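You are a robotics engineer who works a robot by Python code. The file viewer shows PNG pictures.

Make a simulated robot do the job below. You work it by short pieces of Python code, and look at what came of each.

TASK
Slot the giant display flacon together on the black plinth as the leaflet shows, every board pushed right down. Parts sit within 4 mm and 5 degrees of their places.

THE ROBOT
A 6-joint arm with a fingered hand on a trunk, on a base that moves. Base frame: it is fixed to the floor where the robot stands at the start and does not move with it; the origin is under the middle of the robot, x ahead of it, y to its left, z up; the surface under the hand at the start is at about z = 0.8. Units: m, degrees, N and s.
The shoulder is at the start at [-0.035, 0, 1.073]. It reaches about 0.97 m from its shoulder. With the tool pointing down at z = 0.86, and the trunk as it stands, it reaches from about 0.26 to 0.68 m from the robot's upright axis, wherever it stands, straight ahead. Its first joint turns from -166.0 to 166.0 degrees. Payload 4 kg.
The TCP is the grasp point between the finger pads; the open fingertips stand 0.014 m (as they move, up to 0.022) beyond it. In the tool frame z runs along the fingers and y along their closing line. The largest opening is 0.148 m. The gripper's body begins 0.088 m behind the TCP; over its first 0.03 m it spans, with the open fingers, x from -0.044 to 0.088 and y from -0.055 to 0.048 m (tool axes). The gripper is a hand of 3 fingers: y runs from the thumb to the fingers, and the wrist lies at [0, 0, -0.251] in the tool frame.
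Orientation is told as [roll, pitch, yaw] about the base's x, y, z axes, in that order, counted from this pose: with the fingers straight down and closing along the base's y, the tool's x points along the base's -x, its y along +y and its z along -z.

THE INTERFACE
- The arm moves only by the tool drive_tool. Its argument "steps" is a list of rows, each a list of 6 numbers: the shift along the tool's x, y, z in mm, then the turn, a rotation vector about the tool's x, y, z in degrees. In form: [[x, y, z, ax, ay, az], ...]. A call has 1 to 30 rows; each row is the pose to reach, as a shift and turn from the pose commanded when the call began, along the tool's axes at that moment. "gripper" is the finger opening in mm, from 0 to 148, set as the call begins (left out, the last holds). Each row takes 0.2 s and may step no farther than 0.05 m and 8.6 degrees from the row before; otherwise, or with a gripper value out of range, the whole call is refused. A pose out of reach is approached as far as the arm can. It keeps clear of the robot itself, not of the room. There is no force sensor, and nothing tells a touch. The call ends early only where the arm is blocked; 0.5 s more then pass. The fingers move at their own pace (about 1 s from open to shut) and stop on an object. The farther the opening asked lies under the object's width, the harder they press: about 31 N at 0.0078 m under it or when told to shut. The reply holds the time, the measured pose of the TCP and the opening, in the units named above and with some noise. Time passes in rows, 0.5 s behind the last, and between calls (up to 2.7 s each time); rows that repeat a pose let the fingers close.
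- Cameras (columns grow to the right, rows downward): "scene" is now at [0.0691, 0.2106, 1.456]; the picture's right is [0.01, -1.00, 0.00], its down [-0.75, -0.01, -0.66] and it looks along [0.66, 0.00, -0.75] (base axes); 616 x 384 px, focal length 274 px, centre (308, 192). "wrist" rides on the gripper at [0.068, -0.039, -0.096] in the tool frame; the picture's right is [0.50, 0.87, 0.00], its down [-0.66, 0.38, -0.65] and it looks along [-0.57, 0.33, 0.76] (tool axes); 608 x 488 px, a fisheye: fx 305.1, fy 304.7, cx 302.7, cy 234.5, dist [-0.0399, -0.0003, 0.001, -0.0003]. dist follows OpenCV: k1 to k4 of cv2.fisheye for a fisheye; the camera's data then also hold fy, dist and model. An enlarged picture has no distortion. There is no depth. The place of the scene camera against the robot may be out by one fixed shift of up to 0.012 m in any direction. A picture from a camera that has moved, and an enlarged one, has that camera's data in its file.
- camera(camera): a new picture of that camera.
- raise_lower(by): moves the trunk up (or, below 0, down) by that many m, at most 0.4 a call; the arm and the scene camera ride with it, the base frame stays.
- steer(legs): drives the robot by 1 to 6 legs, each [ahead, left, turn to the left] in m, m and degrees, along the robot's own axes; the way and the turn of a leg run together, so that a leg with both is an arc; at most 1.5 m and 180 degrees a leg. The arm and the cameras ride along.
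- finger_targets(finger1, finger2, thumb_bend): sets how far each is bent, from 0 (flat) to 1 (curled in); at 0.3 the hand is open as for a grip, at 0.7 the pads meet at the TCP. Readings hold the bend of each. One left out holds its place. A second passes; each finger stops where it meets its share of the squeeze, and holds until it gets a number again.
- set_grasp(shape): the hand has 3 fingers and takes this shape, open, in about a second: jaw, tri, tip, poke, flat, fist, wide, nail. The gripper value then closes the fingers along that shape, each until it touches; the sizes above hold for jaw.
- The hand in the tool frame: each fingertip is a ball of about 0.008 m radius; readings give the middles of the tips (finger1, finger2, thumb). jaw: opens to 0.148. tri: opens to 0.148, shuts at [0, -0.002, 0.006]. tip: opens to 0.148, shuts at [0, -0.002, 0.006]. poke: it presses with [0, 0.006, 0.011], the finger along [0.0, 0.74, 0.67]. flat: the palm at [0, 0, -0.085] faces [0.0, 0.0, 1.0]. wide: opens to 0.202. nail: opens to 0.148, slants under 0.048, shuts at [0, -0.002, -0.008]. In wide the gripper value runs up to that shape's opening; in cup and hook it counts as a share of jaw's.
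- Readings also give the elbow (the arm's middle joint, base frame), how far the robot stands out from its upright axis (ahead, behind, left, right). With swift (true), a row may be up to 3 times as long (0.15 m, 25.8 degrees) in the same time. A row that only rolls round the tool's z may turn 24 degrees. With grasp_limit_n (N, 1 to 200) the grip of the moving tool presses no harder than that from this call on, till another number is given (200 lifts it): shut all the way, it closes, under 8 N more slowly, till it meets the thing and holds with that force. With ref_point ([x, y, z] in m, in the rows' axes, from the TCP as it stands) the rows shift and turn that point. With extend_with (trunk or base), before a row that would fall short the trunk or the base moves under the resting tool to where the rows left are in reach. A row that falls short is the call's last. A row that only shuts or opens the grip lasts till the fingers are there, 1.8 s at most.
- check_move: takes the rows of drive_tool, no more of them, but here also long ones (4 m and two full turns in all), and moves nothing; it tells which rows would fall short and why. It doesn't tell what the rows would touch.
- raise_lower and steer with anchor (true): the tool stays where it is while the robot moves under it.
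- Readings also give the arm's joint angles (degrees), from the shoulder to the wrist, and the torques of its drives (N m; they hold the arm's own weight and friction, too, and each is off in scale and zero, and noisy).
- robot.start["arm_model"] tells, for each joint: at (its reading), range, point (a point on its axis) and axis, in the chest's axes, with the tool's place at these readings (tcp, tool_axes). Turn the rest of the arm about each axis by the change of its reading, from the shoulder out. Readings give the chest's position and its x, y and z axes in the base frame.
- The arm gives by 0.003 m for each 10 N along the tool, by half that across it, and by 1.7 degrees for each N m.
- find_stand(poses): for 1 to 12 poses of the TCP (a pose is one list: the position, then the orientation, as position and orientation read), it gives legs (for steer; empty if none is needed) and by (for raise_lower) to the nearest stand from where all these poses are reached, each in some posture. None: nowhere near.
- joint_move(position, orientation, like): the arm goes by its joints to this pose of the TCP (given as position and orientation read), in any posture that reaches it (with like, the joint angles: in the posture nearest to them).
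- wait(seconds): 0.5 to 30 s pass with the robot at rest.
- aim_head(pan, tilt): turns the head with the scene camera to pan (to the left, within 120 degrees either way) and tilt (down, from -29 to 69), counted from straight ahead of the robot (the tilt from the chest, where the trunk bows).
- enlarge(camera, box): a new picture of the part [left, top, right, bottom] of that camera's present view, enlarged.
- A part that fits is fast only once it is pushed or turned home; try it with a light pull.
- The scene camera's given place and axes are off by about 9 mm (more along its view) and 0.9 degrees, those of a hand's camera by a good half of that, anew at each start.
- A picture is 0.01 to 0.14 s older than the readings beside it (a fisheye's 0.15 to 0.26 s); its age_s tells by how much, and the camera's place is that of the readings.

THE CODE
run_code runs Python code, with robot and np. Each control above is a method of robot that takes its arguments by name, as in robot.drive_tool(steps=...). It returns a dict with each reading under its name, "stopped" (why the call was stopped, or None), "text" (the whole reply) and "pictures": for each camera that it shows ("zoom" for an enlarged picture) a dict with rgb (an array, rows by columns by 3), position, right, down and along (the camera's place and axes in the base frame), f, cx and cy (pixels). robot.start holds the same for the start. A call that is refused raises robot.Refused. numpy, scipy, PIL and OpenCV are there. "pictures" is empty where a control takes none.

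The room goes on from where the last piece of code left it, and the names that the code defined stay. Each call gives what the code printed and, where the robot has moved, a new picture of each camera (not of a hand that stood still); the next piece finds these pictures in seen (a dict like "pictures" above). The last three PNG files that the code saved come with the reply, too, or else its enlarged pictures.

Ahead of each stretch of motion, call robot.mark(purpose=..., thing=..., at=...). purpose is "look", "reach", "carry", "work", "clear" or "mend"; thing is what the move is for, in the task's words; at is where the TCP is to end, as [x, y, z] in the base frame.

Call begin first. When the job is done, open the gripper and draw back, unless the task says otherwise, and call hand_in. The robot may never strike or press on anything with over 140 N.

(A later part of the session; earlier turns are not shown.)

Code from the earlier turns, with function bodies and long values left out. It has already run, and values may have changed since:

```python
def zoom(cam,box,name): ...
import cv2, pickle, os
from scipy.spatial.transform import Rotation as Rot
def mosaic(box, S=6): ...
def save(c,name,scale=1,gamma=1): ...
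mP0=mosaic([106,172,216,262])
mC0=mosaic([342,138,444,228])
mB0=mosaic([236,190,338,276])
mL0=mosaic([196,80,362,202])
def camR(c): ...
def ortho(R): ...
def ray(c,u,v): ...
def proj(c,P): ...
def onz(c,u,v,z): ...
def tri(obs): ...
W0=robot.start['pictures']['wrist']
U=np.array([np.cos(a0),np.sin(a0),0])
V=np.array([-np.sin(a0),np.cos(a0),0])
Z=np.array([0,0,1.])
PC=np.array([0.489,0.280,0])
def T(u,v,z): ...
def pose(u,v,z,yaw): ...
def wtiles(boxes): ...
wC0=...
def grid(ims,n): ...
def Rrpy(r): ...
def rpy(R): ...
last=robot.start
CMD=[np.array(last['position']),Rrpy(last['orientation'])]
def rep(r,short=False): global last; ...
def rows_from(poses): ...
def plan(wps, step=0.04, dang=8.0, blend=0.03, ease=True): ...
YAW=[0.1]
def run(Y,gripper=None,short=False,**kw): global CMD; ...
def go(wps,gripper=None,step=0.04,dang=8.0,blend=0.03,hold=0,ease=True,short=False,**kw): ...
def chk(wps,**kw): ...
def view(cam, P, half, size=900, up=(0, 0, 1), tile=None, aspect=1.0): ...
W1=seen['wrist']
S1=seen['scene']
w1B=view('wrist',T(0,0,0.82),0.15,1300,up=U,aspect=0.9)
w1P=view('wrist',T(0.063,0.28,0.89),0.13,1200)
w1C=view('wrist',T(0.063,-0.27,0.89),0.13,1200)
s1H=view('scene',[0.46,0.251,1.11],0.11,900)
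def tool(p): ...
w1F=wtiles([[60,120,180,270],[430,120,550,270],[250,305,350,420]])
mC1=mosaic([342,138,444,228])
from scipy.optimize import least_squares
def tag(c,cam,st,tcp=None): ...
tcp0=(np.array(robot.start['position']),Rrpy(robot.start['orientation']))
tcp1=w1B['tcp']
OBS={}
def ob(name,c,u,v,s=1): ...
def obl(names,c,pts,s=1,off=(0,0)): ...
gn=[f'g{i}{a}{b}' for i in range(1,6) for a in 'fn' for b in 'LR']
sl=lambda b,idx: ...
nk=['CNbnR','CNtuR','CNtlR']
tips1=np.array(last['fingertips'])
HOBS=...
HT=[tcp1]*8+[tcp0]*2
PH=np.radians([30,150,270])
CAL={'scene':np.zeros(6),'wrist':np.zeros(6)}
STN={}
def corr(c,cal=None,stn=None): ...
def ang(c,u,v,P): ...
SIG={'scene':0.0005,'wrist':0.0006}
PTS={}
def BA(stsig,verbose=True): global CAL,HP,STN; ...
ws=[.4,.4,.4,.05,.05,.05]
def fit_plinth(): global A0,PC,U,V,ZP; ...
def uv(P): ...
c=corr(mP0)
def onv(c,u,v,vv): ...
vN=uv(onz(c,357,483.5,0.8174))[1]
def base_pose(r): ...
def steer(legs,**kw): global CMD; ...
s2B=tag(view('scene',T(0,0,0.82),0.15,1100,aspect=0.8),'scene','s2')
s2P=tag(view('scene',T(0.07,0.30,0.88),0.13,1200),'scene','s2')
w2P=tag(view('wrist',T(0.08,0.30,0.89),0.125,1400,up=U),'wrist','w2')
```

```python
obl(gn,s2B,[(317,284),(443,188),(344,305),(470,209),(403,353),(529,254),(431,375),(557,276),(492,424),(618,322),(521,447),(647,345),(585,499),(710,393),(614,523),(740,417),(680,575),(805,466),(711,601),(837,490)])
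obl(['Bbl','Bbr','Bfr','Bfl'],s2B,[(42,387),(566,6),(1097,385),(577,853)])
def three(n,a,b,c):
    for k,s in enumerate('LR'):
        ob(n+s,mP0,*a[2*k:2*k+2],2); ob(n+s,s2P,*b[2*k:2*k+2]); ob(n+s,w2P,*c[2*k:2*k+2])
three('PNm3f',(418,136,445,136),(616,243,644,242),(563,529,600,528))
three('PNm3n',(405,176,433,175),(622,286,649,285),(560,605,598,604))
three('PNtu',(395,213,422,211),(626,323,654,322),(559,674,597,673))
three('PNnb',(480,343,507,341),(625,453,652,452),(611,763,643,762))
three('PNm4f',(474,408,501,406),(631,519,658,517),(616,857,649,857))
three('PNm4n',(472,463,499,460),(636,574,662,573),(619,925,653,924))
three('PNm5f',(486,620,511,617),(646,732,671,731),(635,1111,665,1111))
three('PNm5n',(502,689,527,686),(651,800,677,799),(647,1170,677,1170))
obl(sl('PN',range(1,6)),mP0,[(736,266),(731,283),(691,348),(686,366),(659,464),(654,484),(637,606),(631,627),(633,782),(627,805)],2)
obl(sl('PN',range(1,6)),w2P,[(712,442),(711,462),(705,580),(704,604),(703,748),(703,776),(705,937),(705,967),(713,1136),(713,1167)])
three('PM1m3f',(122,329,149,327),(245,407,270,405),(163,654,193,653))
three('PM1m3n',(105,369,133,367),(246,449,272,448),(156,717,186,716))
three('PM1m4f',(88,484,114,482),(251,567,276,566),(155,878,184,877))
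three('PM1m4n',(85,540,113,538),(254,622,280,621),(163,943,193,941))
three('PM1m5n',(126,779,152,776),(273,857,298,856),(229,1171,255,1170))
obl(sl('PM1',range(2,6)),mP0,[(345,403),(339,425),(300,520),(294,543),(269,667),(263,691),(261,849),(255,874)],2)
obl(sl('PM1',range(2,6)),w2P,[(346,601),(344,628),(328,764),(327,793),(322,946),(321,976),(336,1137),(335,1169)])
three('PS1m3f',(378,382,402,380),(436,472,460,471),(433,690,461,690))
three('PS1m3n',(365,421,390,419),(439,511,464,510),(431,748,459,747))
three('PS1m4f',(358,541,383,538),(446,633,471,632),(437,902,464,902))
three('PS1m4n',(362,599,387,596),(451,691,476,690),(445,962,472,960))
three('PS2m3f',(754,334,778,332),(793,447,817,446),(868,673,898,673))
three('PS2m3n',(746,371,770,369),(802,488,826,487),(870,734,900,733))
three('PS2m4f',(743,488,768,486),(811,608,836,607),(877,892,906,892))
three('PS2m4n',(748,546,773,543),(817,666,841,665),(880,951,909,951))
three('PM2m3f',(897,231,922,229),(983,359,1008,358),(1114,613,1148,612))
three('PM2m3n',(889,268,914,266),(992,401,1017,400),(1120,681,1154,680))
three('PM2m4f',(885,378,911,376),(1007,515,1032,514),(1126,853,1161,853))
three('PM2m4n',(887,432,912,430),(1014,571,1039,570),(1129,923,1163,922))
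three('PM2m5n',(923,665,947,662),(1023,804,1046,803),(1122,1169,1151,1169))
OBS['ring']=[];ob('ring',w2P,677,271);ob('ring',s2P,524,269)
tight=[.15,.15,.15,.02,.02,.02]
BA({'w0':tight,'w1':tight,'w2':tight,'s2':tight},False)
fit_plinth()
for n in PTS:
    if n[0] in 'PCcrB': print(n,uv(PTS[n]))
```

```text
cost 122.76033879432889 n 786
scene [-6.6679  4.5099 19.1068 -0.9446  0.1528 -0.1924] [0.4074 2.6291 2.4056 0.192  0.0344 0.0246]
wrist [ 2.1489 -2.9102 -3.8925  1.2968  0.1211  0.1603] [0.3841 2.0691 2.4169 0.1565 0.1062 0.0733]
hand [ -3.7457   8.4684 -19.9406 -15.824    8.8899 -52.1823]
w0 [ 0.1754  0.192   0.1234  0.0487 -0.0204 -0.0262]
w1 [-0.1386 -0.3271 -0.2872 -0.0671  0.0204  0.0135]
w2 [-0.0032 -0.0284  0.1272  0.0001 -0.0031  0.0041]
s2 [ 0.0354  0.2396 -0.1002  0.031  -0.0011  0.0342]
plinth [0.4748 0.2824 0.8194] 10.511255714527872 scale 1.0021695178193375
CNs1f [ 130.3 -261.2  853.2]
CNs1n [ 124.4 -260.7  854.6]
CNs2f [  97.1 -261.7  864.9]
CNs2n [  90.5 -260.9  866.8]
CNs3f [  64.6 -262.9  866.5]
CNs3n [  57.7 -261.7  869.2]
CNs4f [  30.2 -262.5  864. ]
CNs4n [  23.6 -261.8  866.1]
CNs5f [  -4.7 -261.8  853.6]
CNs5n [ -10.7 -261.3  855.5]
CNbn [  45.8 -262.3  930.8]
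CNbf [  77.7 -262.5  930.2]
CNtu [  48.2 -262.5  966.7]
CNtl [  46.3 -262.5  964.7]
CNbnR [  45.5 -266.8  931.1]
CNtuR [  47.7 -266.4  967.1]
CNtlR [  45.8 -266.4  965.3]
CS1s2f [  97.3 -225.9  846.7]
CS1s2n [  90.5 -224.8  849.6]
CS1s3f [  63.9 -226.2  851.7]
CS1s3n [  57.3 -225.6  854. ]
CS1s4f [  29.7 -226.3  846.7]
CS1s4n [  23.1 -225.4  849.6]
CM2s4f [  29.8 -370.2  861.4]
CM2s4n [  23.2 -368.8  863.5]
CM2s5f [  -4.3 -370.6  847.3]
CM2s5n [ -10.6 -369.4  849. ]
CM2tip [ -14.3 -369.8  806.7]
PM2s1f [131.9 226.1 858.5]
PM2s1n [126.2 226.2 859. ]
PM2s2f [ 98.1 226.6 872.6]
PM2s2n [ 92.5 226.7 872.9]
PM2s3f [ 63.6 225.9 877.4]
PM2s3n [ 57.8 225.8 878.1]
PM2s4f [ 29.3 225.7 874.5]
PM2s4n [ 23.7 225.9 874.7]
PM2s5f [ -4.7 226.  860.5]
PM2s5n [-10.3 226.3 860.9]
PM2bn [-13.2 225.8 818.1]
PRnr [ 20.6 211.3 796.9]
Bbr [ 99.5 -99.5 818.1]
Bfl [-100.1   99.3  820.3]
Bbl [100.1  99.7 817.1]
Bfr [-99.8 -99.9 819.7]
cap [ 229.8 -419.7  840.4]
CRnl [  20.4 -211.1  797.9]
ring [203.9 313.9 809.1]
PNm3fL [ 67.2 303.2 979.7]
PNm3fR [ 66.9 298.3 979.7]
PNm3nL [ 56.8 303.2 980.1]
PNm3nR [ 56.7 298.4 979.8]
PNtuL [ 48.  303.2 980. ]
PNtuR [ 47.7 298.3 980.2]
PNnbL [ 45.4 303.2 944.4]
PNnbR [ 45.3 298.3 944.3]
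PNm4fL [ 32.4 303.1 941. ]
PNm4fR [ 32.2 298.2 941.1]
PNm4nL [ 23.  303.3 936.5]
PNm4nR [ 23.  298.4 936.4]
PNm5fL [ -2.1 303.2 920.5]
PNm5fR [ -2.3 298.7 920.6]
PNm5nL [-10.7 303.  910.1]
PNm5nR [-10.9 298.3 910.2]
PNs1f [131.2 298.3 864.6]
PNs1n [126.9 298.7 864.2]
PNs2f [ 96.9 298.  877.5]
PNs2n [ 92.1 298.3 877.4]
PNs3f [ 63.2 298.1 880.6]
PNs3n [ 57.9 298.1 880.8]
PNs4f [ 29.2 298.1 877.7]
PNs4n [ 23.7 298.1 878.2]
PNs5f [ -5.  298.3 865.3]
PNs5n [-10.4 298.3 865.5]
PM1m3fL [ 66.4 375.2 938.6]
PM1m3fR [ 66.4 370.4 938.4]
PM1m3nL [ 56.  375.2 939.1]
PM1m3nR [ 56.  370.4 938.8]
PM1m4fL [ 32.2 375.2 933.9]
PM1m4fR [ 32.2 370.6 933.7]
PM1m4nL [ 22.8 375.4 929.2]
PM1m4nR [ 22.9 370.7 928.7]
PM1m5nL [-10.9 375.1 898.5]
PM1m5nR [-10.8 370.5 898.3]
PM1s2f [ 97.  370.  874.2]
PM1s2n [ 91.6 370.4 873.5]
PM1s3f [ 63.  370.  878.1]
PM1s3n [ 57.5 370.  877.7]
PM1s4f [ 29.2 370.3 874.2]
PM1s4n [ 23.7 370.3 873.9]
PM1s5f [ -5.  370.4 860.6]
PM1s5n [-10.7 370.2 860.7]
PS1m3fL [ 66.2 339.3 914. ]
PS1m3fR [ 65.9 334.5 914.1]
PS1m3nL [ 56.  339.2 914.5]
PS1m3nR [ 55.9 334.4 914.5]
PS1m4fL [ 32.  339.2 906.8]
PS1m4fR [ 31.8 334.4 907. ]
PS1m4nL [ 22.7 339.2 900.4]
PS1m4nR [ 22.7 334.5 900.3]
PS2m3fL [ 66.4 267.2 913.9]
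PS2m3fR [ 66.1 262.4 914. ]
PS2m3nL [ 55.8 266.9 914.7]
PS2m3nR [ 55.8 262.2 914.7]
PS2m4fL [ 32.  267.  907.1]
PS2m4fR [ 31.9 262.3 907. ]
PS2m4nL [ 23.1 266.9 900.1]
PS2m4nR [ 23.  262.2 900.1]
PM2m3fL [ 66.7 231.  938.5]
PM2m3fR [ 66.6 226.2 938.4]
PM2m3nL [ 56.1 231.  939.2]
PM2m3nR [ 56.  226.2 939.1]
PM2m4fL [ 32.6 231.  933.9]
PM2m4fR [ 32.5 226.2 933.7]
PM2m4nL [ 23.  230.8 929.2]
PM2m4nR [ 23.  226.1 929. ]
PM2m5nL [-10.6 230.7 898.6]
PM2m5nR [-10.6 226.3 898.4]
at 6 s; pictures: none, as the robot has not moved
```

```python
import inspect
LEVEL=[(gn,0.0004),(['Bbr','Bfl','Bbl','Bfr'],0.0004),(['PRnr','CRnl'],0.0004),(['PNs1f','PNs5n','PNs1n','PNs5f'],0.0004),(['PNs2f','PNs4n','PNs2n','PNs4f'],0.0004),(['PM1m3nL','PM1m3fL','PM2m3nL','PM2m3fL'],0.0003),(['PM2s1f','PM2s5n','PM1s5n'],0.0005),(['CNs1f','CNs5f'],0.0005)]
def prep(c):
    return ortho(camR(c))
def BA(stsig,verbose=False):
    global CAL,STN,HP
    sts=list(stsig); names=[n for n in OBS if len({o[0]['st'] for o in OBS[n]})>1]
    vl=[];vi={}
    def vid(c):
        if id(c) not in vi: vi[id(c)]=len(vl); vl.append(c)
        return vi[id(c)]
    pi_=[];ci=[];D0=[];sg=[]
    for k,n in enumerate(names):
        for c,u,v in OBS[n]: pi_.append(k);ci.append(vid(c));D0.append(ray(c,u,v));sg.append(SIG[c['cam']])
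    pi_=np.array(pi_);ci=np.array(ci);D0=np.array(D0);sg=np.array(sg); idx={n:k for k,n in enumerate(names)}
    HD=[ray(h[0],h[1],h[2]) for h in HOBS]
    def unpack(x): return {'scene':x[:6],'wrist':x[6:12]},{s:x[18+6*i:24+6*i] for i,s in enumerate(sts)},x[12:18].reshape(2,3)
    def cp(c,cal,stn):
        e=cal[c['cam']];Rn=c['R0'];dR=Rn@Rot.from_rotvec(np.radians(e[3:])).as_matrix()@Rn.T;pos=c['position']+Rn@e[:3]/1000
        s=stn.get(c['st'])
        if s is not None: pos=pos+s[:3]/1000;dR=Rot.from_rotvec(np.radians(s[3:])).as_matrix()@dR
        return pos,dR
    def res(x,out=False):
        cal,stn,hp=unpack(x); cs=[cp(c,cal,stn) for c in vl]
        O=np.array([c[0] for c in cs])[ci]; D=np.einsum('nij,nj->ni',np.array([c[1] for c in cs])[ci],D0)
        w=np.ones(len(D))
        for it in range(2):
            M=(np.eye(3)-D[:,:,None]*D[:,None,:])*w[:,None,None];A=np.zeros((len(names),3,3));b=np.zeros((len(names),3))
            np.add.at(A,pi_,M);np.add.at(b,pi_,np.einsum('nij,nj->ni',M,O));P=np.linalg.solve(A,b[...,None])[...,0]
            q=P[pi_]-O;dist=np.linalg.norm(q,axis=1);w=1/(dist*sg*3000)**2
        e=(q/dist[:,None]-D)/sg[:,None]; r=[e.ravel()]; he=[]
        for (c,u,v,fi,sgn,j),tc,d in zip(HOBS,HT,HD):
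            er=np.array([np.cos(PH[fi]),np.sin(PH[fi]),0]);et=np.array([-er[1],er[0],0])
            p=tips1[fi]+(hp[j,0]*er+sgn*hp[j,1]*et+hp[j,2]*Z)/1000
            pos,dR=cp(c,cal,{} if c['cam']=='wrist' else stn); qq=tc[0]+tc[1]@p-pos; d=dR@d
            he.append((qq-d*(qq@d))/0.0006)
        r+=he
        for ns,s in LEVEL:
            z=np.array([P[idx[n],2] for n in ns if n in idx]); r.append((z-z.mean())/s)
        r+=[cal['scene']/[9,9,12,.7,.7,.7],cal['wrist']/[3,3,4,.35,.35,.35],(hp-[[0,9,-17],[-8,11,-45]]).ravel()/[2,3,6,6,3,10]]
        r+=[stn[s]/np.array(stsig[s]) for s in sts]
        if out: return P,e,np.array(he)
        return np.concatenate(r)
    x0=np.r_[CAL['scene'],CAL['wrist'],HP.ravel(),np.concatenate([STN.get(s,np.zeros(6)) for s in sts])]
    so=least_squares(res,x0,loss='soft_l1',f_scale=2)
    CAL,STN,HP=unpack(so.x); P,e,he=res(so.x,True)
    sd=np.sqrt(np.diag(np.linalg.inv(so.jac.T@so.jac)))
    print('cost',so.cost,'n',len(so.fun));print('scene',CAL['scene'],sd[:6]);print('wrist',CAL['wrist'],sd[6:12]);print('hand',HP.ravel(),np.round(np.linalg.norm(he,axis=1),1))
    for s in sts: print(s,STN[s])
    for n,k in idx.items():
        PTS[n]=P[k]; m=np.linalg.norm(e[pi_==k],axis=1)
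        if verbose or m.max()>3: print(n,uv(P[k]),np.round(m,1))
STS={'w0':tight,'w1':tight,'w2':tight,'s2':tight}
BA(STS); fit_plinth()
for n in ['Bbr','Bfl','Bbl','Bfr','PRnr','CRnl','PNm3fL','PNm3fR','PNm3nL','PNm3nR','PNs3f','PNs3n','PNnbR','PM2bn','PM1m3fL','PM1m3nR','PM2m3fL','PM2m3nR','PS1m3fL','PS1m3nR','PS2m3fL','PS2m3nR','CNtu','CNtuR','CNbn','CNbf','cap','ring']: print(n,uv(PTS[n]))
```

```text
cost 117.8691909788243 n 1201
scene [-6.8329  8.9736 18.8069 -0.4101  0.1433 -0.1487] [0.4246 2.2521 2.5197 0.0698 0.0341 0.025 ]
wrist [ 2.6091 -3.2958 -4.8434  0.8219 -0.0707 -0.0211] [0.3713 2.1601 2.5191 0.0705 0.0559 0.045 ]
hand [ -3.4874   8.4385 -20.639  -15.3591   8.7254 -52.5464] [1.9 1.2 1.1 1.8 1.1 1.2 1.5 1.  0.8 0.6]
w0 [ 0.2359  0.1874  0.0675  0.0678 -0.0205 -0.0494]
w1 [-0.2121 -0.3149 -0.3563 -0.0818  0.0215  0.0297]
w2 [-0.0021 -0.0202  0.1912 -0.0025 -0.0049  0.0036]
s2 [ 0.1105  0.1791 -0.0442  0.0298 -0.0245  0.0207]
plinth [0.4769 0.2828 0.8206] 10.524815291768094 scale 1.0011942844213866
Bbr [ 99.5 -99.5 820.3]
Bfl [-100.1   99.4  820.5]
Bbl [100.1  99.6 819.5]
Bfr [-99.8 -99.9 820. ]
PRnr [ 20.7 211.1 798.7]
CRnl [  20.8 -211.1  799. ]
PNm3fL [ 65.5 303.  981.5]
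PNm3fR [ 65.4 298.3 981.4]
PNm3nL [ 55.3 303.1 981.6]
PNm3nR [ 55.3 298.3 981.4]
PNs3f [ 62.7 298.1 882.1]
PNs3n [ 57.4 298.1 882.3]
PNnbR [ 44.2 298.4 945.8]
PM2bn [-13.4 225.6 819.5]
PM1m3fL [ 65.3 374.9 940.2]
PM1m3nR [ 55.1 370.2 940.2]
PM2m3fL [ 65.5 231.  940.2]
PM2m3nR [ 55.1 226.2 940.5]
PS1m3fL [ 65.4 339.1 915.6]
PS1m3nR [ 55.3 334.2 915.8]
PS2m3fL [ 65.5 267.  915.6]
PS2m3nR [ 55.2 262.2 916. ]
CNtu [  46.8 -262.4  968.6]
CNtuR [  46.2 -266.4  969. ]
CNbn [  44.7 -262.3  932.6]
CNbf [  76.8 -262.6  931.9]
cap [ 230.1 -420.2  843.6]
ring [203.3 313.6 813. ]
at 6 s; pictures: none, as the robot has not moved
```

```python
th=np.radians(40.8); c30,s30=np.cos(np.pi/6),0.5
RC=np.array([[0.5,c30,0],[-np.cos(th)*c30,np.cos(th)*s30,-np.sin(th)],[-np.sin(th)*c30,np.sin(th)*s30,np.cos(th)]]).T
OFFS=[tcp0[1].T@(W0['position']-tcp0[0]),tcp1[1].T@(W1['position']-tcp1[0])]; RERR=[]
def true_tcp(w=None,learn=True):
    w=robot.camera(camera='wrist')['pictures']['wrist'] if w is None else w
    R=ortho(camR(w))@RC.T
    if learn:
        OFFS.append(R.T@(w['position']-np.array(last['position']))); RERR.append(Rot.from_matrix(R.T@Rrpy(last['orientation'])).as_rotvec(degrees=True))
    off=(np.sum(OFFS,0)+4*np.array([0.068,-0.0393,-0.096]))/(len(OFFS)+4)
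    return w['position']-R@off,R
def tt():
    p,R=true_tcp(); print('true tcp uvz',uv(p),'rpy',np.round(rpy(R),2),'| minus cmd (u,v,z mm)',np.round(uv(p)-uv(CMD[0]),1),np.round(Rot.from_matrix(R@CMD[1].T).as_rotvec(degrees=True),2)); return p,R
S2=robot.camera(camera='scene')['pictures']['scene']
dy=np.degrees(S2['right'][0]-S1['right'][0]); Rz=Rot.from_euler('z',dy,degrees=True).as_matrix()
CMD=[S2['position']+Rz@(np.array([0.46,0.251,1.07])-S1['position']),Rrpy([0,0,10.5+dy])]; YAW[0]=10.5+dy
tt()
def P_(u,v,z): return T(u/1000,v/1000,z/1000)
g=P_(60.2,304.2,943)
robot.mark(purpose='reach',thing='pink neck board',at=list(map(float,g)))
r=go([(P_(60.2,304.2,1020),[0,0,A0]),(g,[0,0,A0])],gripper=44,step=0.02)
tt()
a=view('scene',P_(60,300,960),0.10,1000); b=view('wrist',P_(60,300,935),0.06,1000,up=U)
save(a,'a.png',gamma=0.8);save(b,'b.png',gamma=0.8)
```

```text
true tcp uvz [  62.   301.3 1070.1] rpy [ 0.06 -0.06 10.4 ] | minus cmd (u,v,z mm) [ 0.3 -0.1  0.2] [ 0.07 -0.05 -0.02]
t 8.4 stopped None pos [0.4795, 0.5923, 0.9438] ori [0.0, 0.0, 10.4] | cmd [0.4805 0.5929 0.943 ] [ 0.    0.   10.52] d(mm) [-1.  -0.6  0.8]
  grip 0.0451 bend [0.65, 0.65, 0.56] tips [[0.0181, 0.0097, 0.0017], [-0.0164, 0.0098, 0.0018], [-0.0002, -0.0304, 0.0042]]
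  q [-28.5, 26.3, 0.0, 89.3, -5.6, 55.9, -69.2] tau [-2.29, -19.03, -0.73, -5.42, -0.13, -0.28, 0.01] base [0.0204, 0.3391, -0.1] chest [-0.0435, 0.3392, 1.0775]
true tcp uvz [ 59.5 303.  944.9] rpy [ 0.02 -0.05 10.42] | minus cmd (u,v,z mm) [-0.7 -1.2  1.9] [ 0.03 -0.05 -0.1 ]
at 8 s; pictures: scene, wrist, a.png, b.png
```

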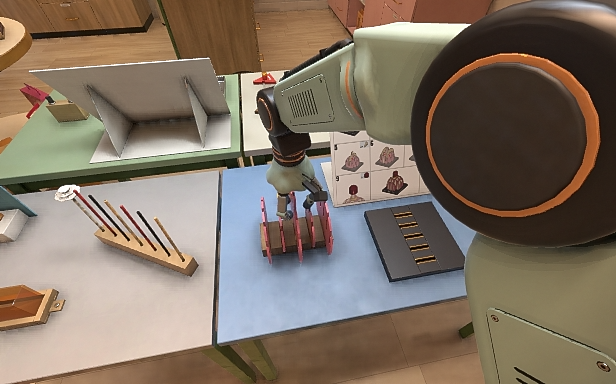

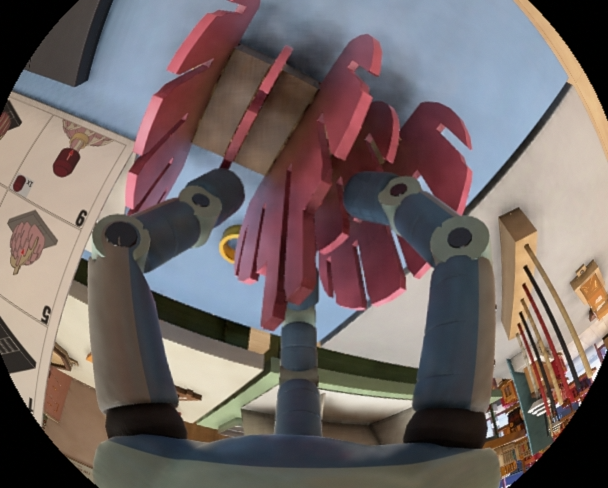

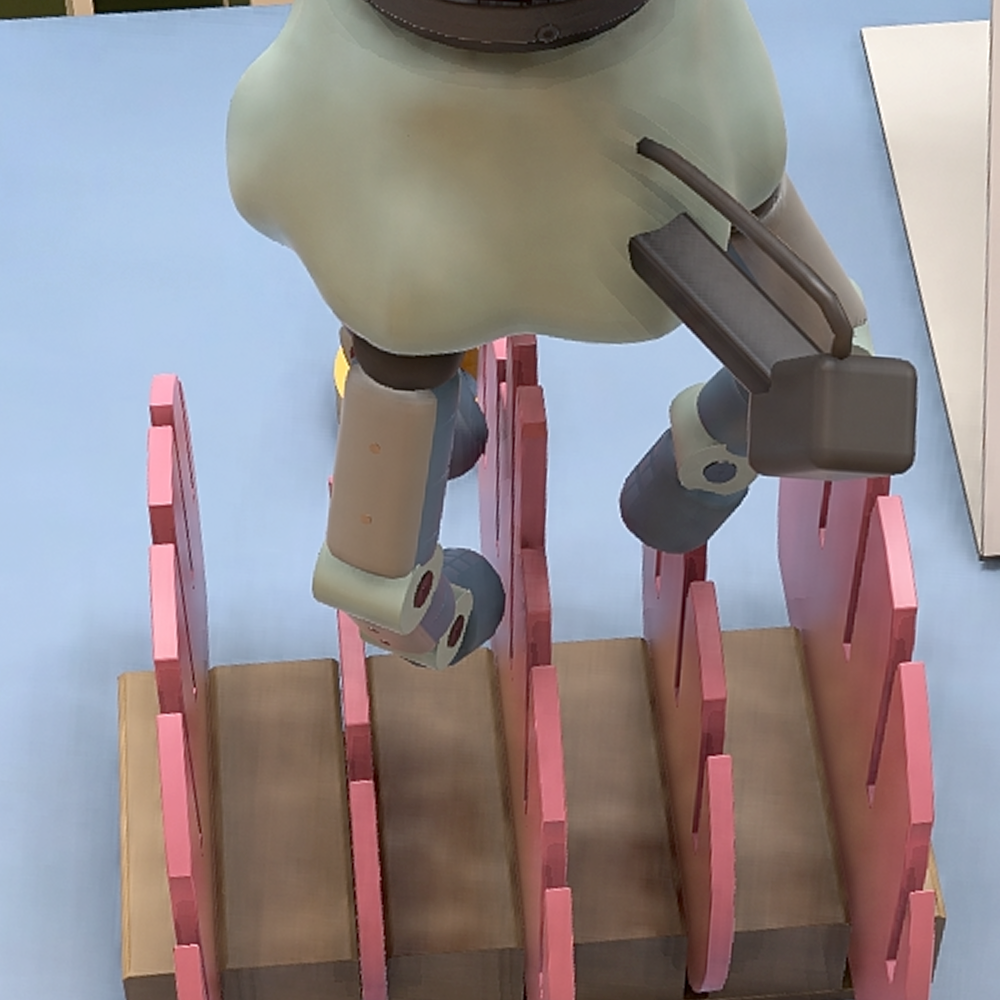

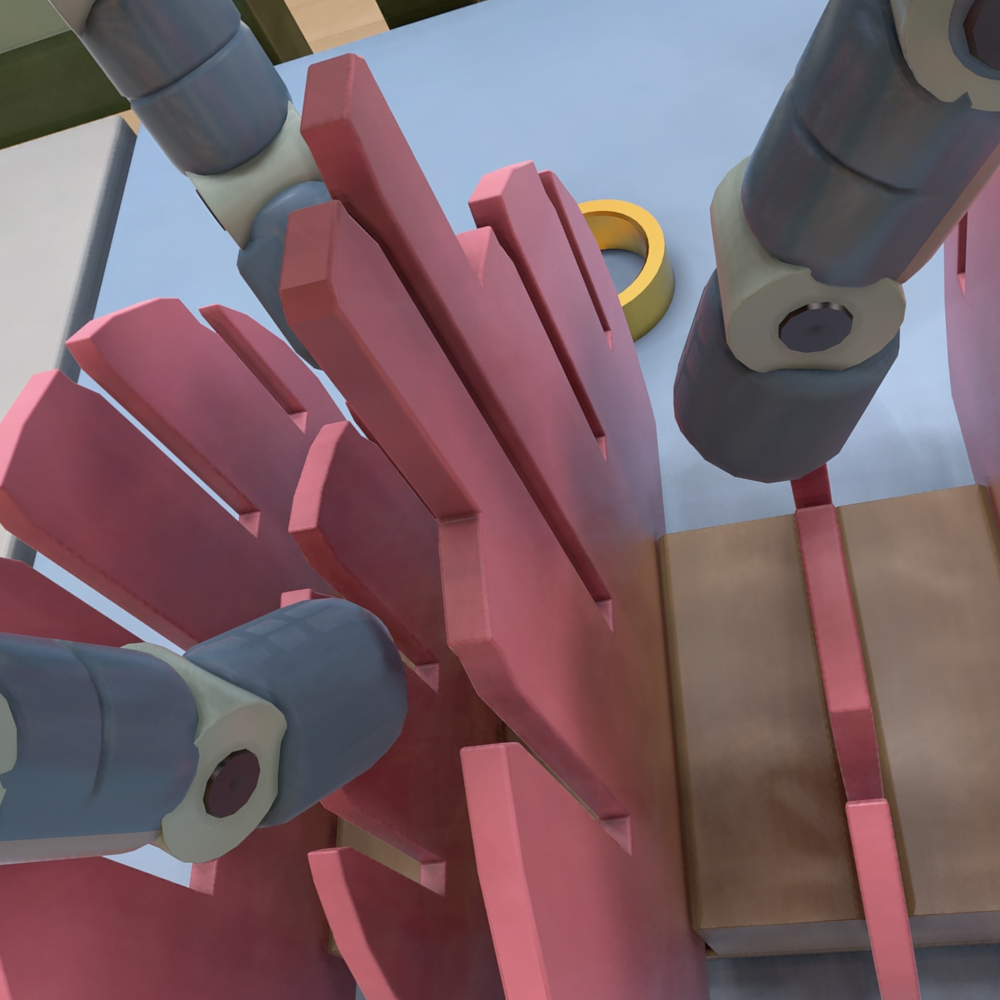

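```python
def grip(w,n=1,**kw):
    r=robot.drive_tool(steps=[[0,0,0,0,0,0]]*n,gripper=w,**kw); rep(r); return r
robot.mark(purpose='reach',thing='pink neck board',at=list(map(float,g)))
r=grip(0)
tt()
def overlay(c,pts,col=(0,255,0),im=None,r=4):
    im=c['rgb'].copy() if im is None else im
    for p in proj(corr(c),np.array(pts)):
        cv2.circle(im,(int(round((p[0]-.5)*16)),int(round((p[1]-.5)*16))),r*16,col,1,cv2.LINE_AA,4)
    return im
a=view('scene',P_(60,300,930),0.10,1000); b=view('wrist',P_(60,300,935),0.06,1000,up=U)
pn=[PTS[n] for n in PTS if n.startswith('PN')]
save(overlay(a,pn),'a.png',gamma=0.8);save(overlay(b,pn),'b.png',gamma=0.8)
```

```text
t 10.4 stopped None pos [0.4795, 0.5924, 0.9446] ori [0.0, 0.0, 10.4] | cmd [0.4805 0.5929 0.943 ] [ 0.    0.   10.52] d(mm) [-1.  -0.5  1.6]
  grip 0.0049 bend [0.71, 0.71, 0.68] tips [[0.0051, 0.0009, 0.0046], [-0.0052, 0.0021, 0.0053], [0.0, -0.0089, 0.004]]
  q [-28.5, 26.4, 0.0, 89.3, -5.6, 55.8, -69.2] tau [-2.53, -19.75, -1.04, -5.65, -0.02, -0.17, -0.03] base [0.0204, 0.3391, -0.1] chest [-0.0434, 0.3393, 1.0775]
true tcp uvz [ 60.3 304.3 944. ] rpy [ 0.06 -0.16 10.36] | minus cmd (u,v,z mm) [0.1 0.1 1. ] [ 0.09 -0.15 -0.16]
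at 10 s; pictures: scene, wrist, a.png, b.png
```

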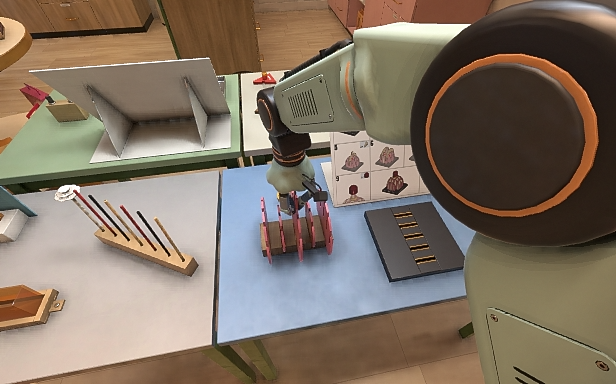

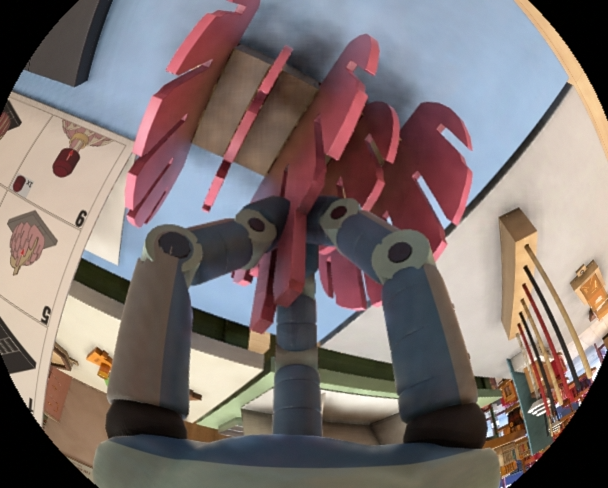

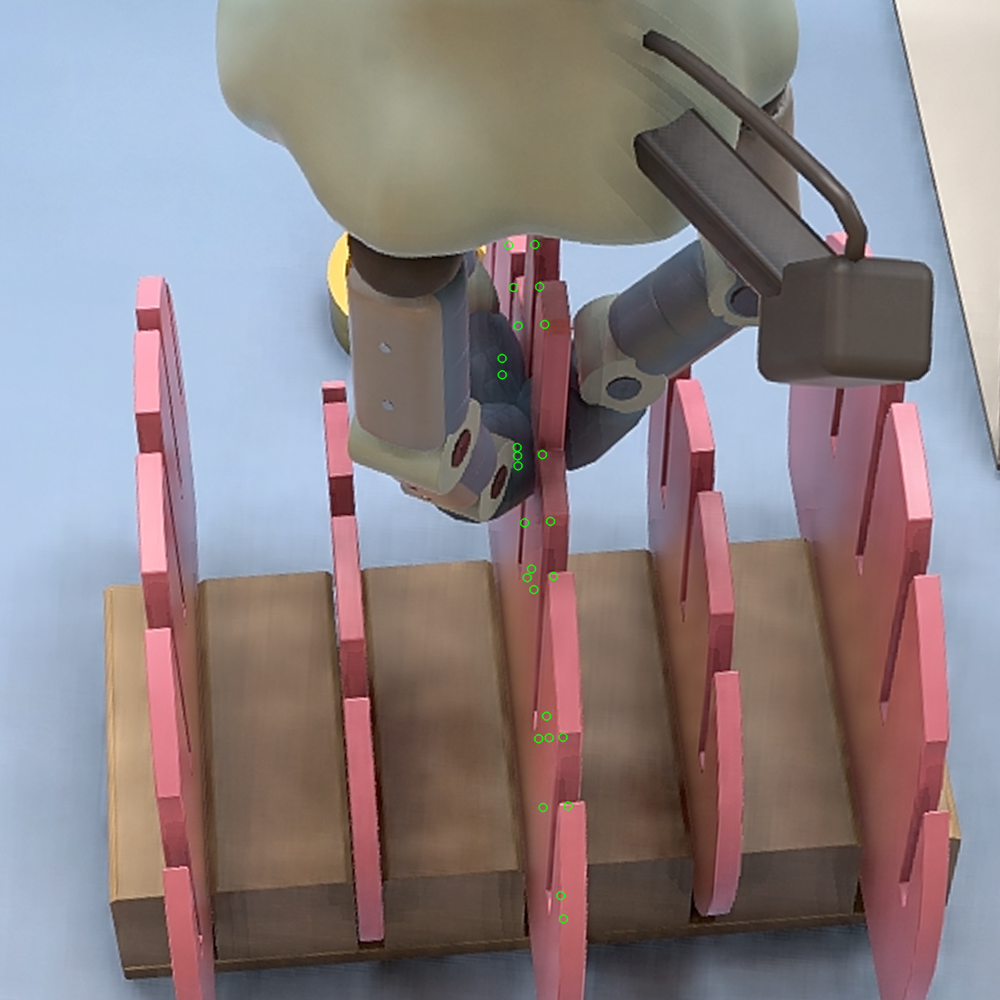

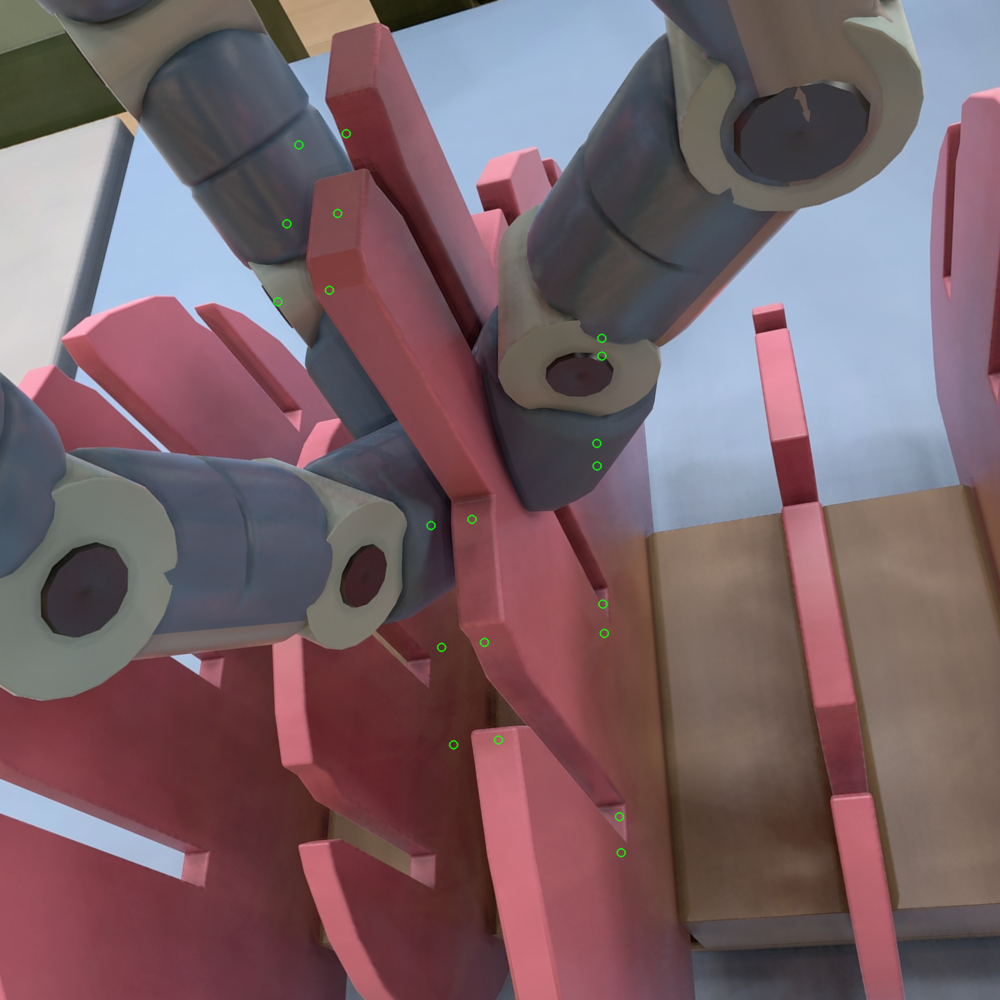

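```python
ca,cb=corr(a),corr(b); p,R=true_tcp(learn=False)
def totool(P): return np.round(R.T@(P-p)*1000,1)
for n,s,w in [('th dist',(624,387),(579,374)),('th prox',(740,298),(802,132)),('f1 dist',(499,484),(364,574)),('f1 prox',(461,447),(84,590)),
              ('PNtuL',(543,321),(307,260)),('PNtuR',(570,320),(359,250)),('PNnbL',(538,451),(451,502)),('PNnbR',(566,450),(493,494)),('PNm4nL',(548,574),(472,731)),('PNm4nR',(574,573),(519,728))]:
    P,e=tri([(ca,*s),(cb,*w)]); print(n,'tool',totool(P),'uv',uv(P),np.round(e[0]*1000,2), uv(PTS[n]) if n in PTS else '')
print(last['text'])
c=view('scene',P_(60,298,945),0.04,900); d=view('wrist',P_(60,298,940),0.028,900,up=U)
save(c,'a.png',gamma=0.6);save(d,'b.png',gamma=0.6)
```

```text
th dist tool [ 10.1 -21.5 -14.3] uv [ 50.1 282.8 958.3] 0.72 
th prox tool [  8.1 -43.4 -35.9] uv [ 52.  260.9 979.8] 1.54 
f1 dist tool [24.9  3.3 -7.2] uv [ 35.4 307.7 951.1] 1.07 
f1 prox tool [ 39.6  11.1 -38.3] uv [ 20.7 315.4 982.2] 0.73 
PNtuL tool [ 14.7  -5.8 -41.1] uv [ 45.5 298.5 985. ] 0.89 [ 46.5 303.  981.5]
PNtuR tool [ 15.4 -10.5 -41.6] uv [ 44.8 293.8 985.5] 0.79 [ 46.4 298.2 981.6]
PNnbL tool [16.2 -4.9 -4.5] uv [ 44.1 299.5 948.5] 0.85 [ 44.2 303.1 946. ]
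PNnbR tool [ 16.9 -10.   -5.5] uv [ 43.4 294.4 949.4] 1.02 [ 44.2 298.4 945.8]
PNm4nL tool [38.3 -4.6  4.3] uv [ 22.1 299.8 939.6] 0.78 [ 22.3 303.1 937.5]
PNm4nR tool [38.2 -9.5  4.7] uv [ 22.1 294.9 939.1] 0.69 [ 22.3 298.3 937.2]
t: 10.4
position: [0.4795, 0.5924, 0.9446]
orientation: [0.0, 0.0, 10.4]
gripper_width: 0.0049
shape: jaw
bend: [0.71, 0.71, 0.68]
fingertips: [[0.0051, 0.0009, 0.0046], [-0.0052, 0.0021, 0.0053], [0.0, -0.0089, 0.004]]
joint angles: [-28.5, 26.4, 0.0, 89.3, -5.6, 55.8, -69.2]
joint torques: [-2.53, -19.75, -1.04, -5.65, -0.02, -0.17, -0.03]
elbow: [0.2144, 0.4342, 1.359]
joints allow a turn about the tool's z of: [240.0, -100.0]
trunk travel left (down, up): [-0.225, 0.092]
robot x, y, heading: [0.0204, 0.3391, -0.1]
stands out: [0.515, 0.302, 0.334, 0.26]
chest position: [-0.0434, 0.3393, 1.0775]
chest axes: [[0.9857, -0.0015, -0.1686], [0.0015, 1.0, 0.0], [0.1686, -0.0002, 0.9857]]
head pan, tilt: [0.4, 49.0]
at 10 s; pictures: a.png, b.png
```

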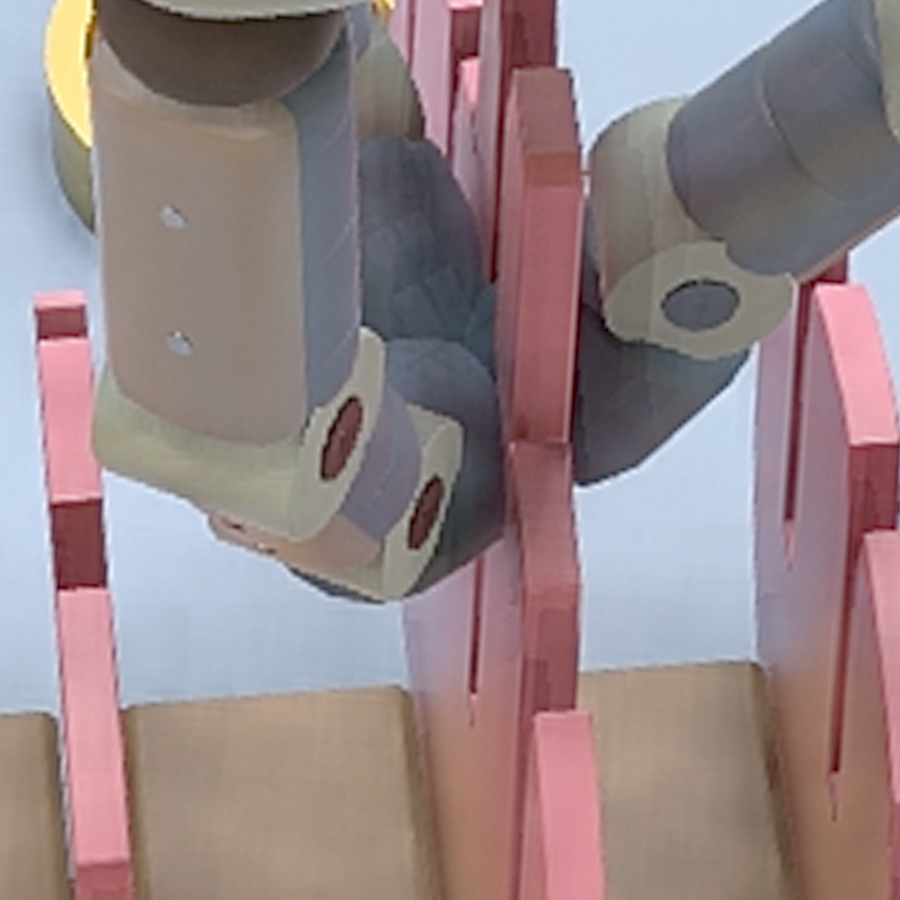

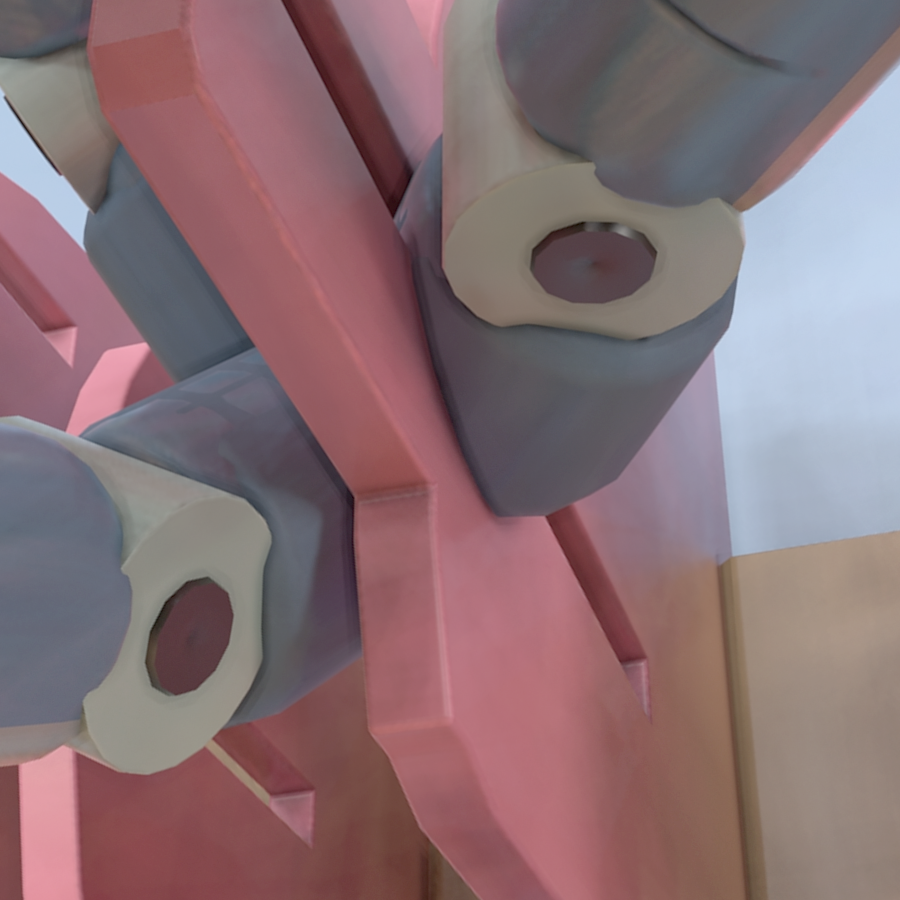

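```python
robot.mark(purpose='carry',thing='pink neck board',at=list(map(float,P_(50,304.2,1100))))
Y=np.vstack([[np.r_[P_(60.2,304.2,z),0,0,A0] for z in (948,957,970,988,1012,1040,1068,1090,1100)]])
r=run(Y); tt()
a=view('scene',P_(60,298,1050),0.12,1100); b=view('wrist',P_(50,298,1040),0.075,1100,up=U)
save(a,'a.png',gamma=0.8);save(b,'b.png',gamma=0.8)
```

```text
t 12.7 stopped None pos [0.4803, 0.5922, 1.1022] ori [0.0, -0.1, 10.4] | cmd [0.4805 0.5929 1.1   ] [ 0.    0.   10.52] d(mm) [-0.2 -0.7  2.2]
  grip 0.0049 bend [0.72, 0.72, 0.68] tips [[0.0046, 0.0009, 0.0039], [-0.0043, 0.0006, 0.0047], [0.0, -0.0089, 0.004]]
  q [-30.0, 19.0, 0.0, 74.3, -5.0, 78.2, -69.8] tau [-2.53, -18.17, -0.6, -6.55, -0.13, -0.26, 0.0] base [0.0204, 0.3391, -0.1] chest [-0.0434, 0.3393, 1.0775]
true tcp uvz [  59.9  304.6 1102.6] rpy [-0.01 -0.09 10.37] | minus cmd (u,v,z mm) [-0.3  0.4  2.6] [ 0.   -0.09 -0.15]
at 13 s; pictures: scene, wrist, a.png, b.png
```

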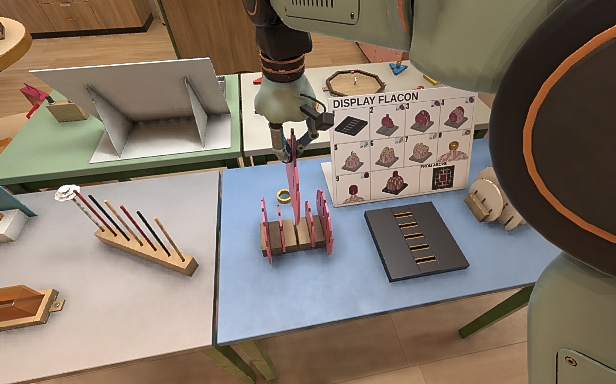

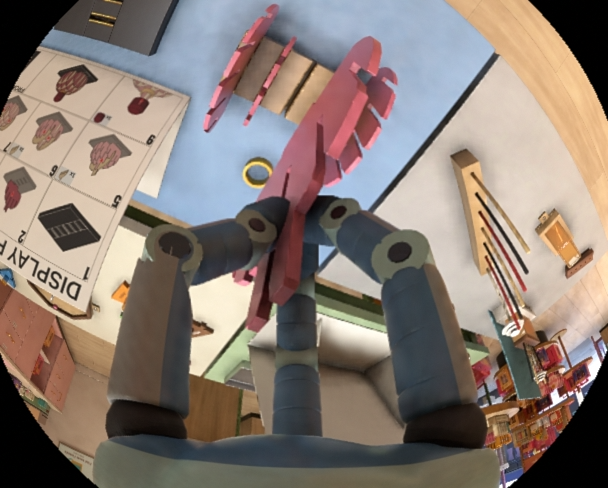

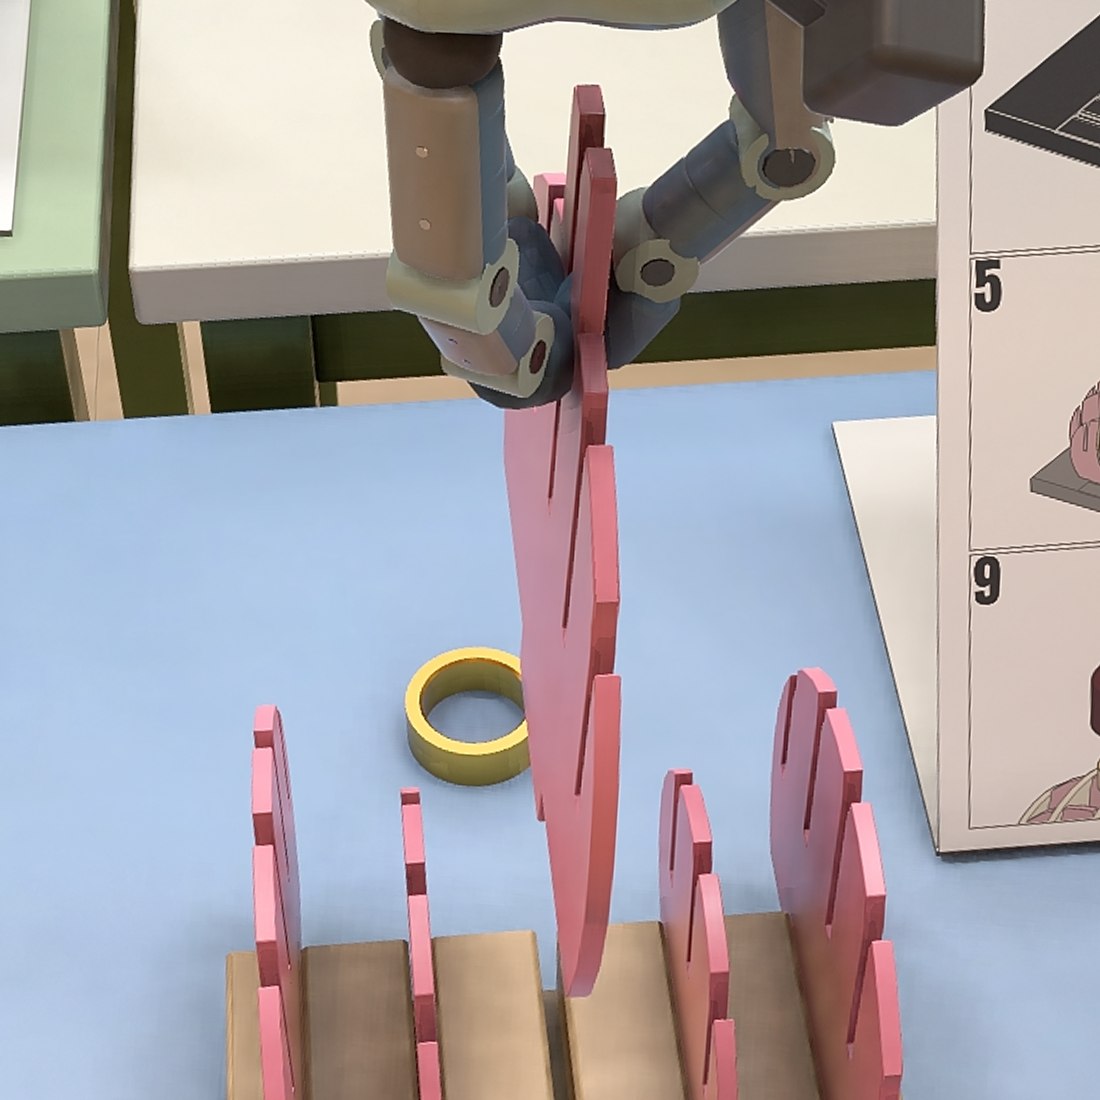

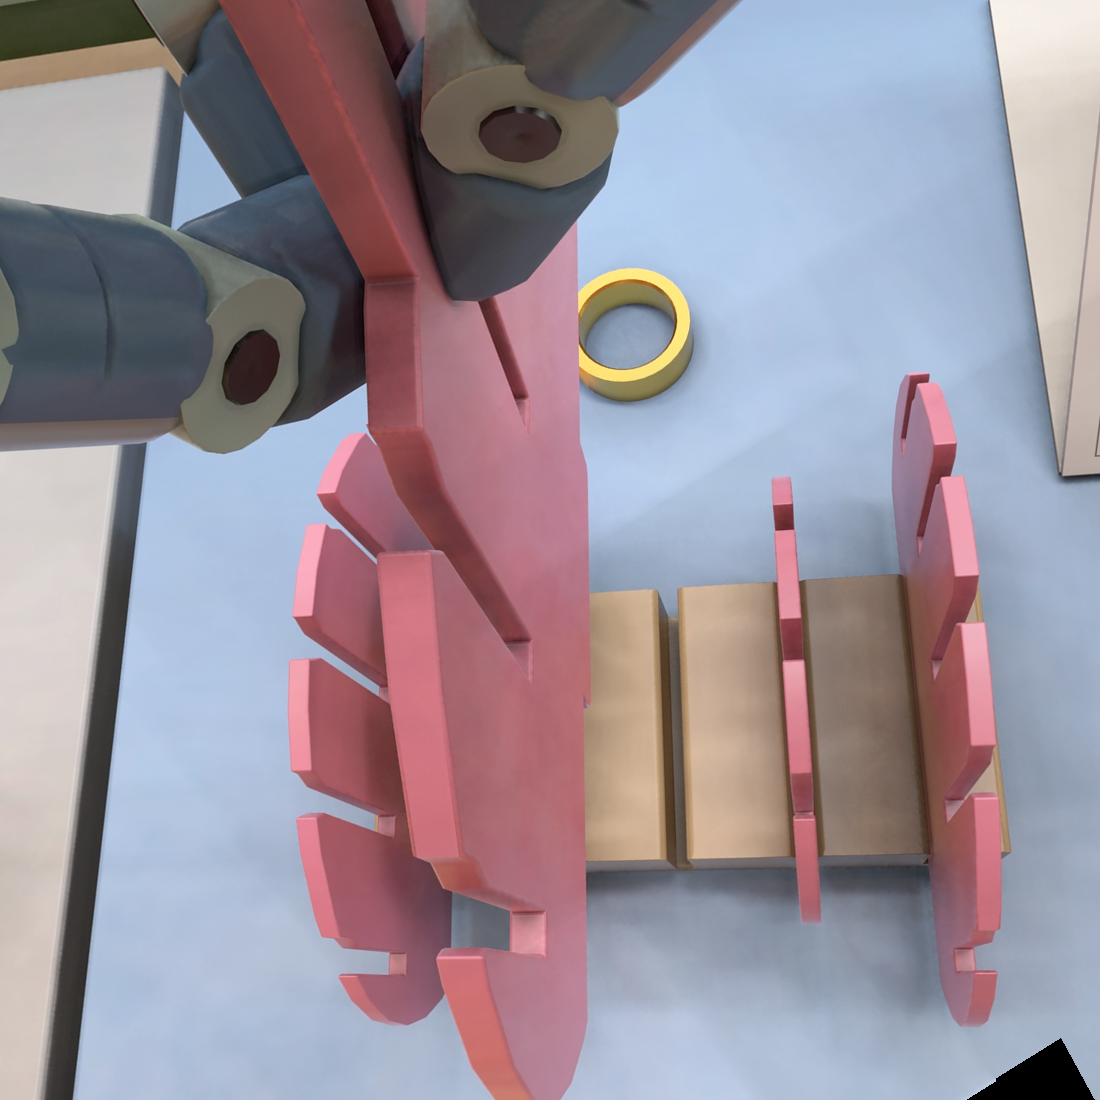

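```python
def rectify(c,O,A,B,ra,rb,s=6,gridmm=10):
    aa,bb=np.meshgrid(np.arange(ra[0],ra[1],1/s)+.5/s,np.arange(rb[1],rb[0],-1/s)-.5/s)
    P=O+aa.reshape(-1,1)*A/1000+bb.reshape(-1,1)*B/1000
    q=proj(corr(c),P).reshape(aa.shape+(2,)).astype(np.float32)-0.5
    im=cv2.remap(c['rgb'],q[...,0],q[...,1],cv2.INTER_CUBIC)
    im=(255*(im/255.)**0.8).astype(np.uint8)
    if gridmm:
        o=im.copy()
        for x in range(int(np.ceil(ra[0]/gridmm))*gridmm,int(ra[1]),gridmm):
            X=int((x-ra[0])*s); cv2.line(o,(X,0),(X,o.shape[0]),(0,0,0),1); cv2.putText(im,str(x),(X+2,12),0,0.4,(0,0,0),1); cv2.putText(o,str(x),(X+2,12),0,0.4,(0,0,0),1)
        for y in range(int(np.ceil(rb[0]/gridmm))*gridmm,int(rb[1]),gridmm):
            Y=int((rb[1]-y)*s); cv2.line(o,(0,Y),(o.shape[1],Y),(0,0,0),1); cv2.putText(im,str(y),(2,Y-2),0,0.4,(0,0,0),1); cv2.putText(o,str(y),(2,Y-2),0,0.4,(0,0,0),1)
        im=(0.75*im+0.25*o).astype(np.uint8)
    return im
save(rectify(w1P,P_(60.2,226.2,819.5),U,Z,(-100,100),(-20,130)),'a.png')
save(rectify(w1C,P_(60.5,-262.3,803),U,Z,(-100,100),(-10,175)),'b.png')
save(grid([rectify(w1C,P_(60.5,-225.7,803),U,Z,(-100,100),(-10,130)),rectify(w1C,P_(60.5,-370,803),U,Z,(-100,100),(-10,130))],1),'c.png')
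```

```text
at 13 s; pictures: a.png, b.png, c.png
```

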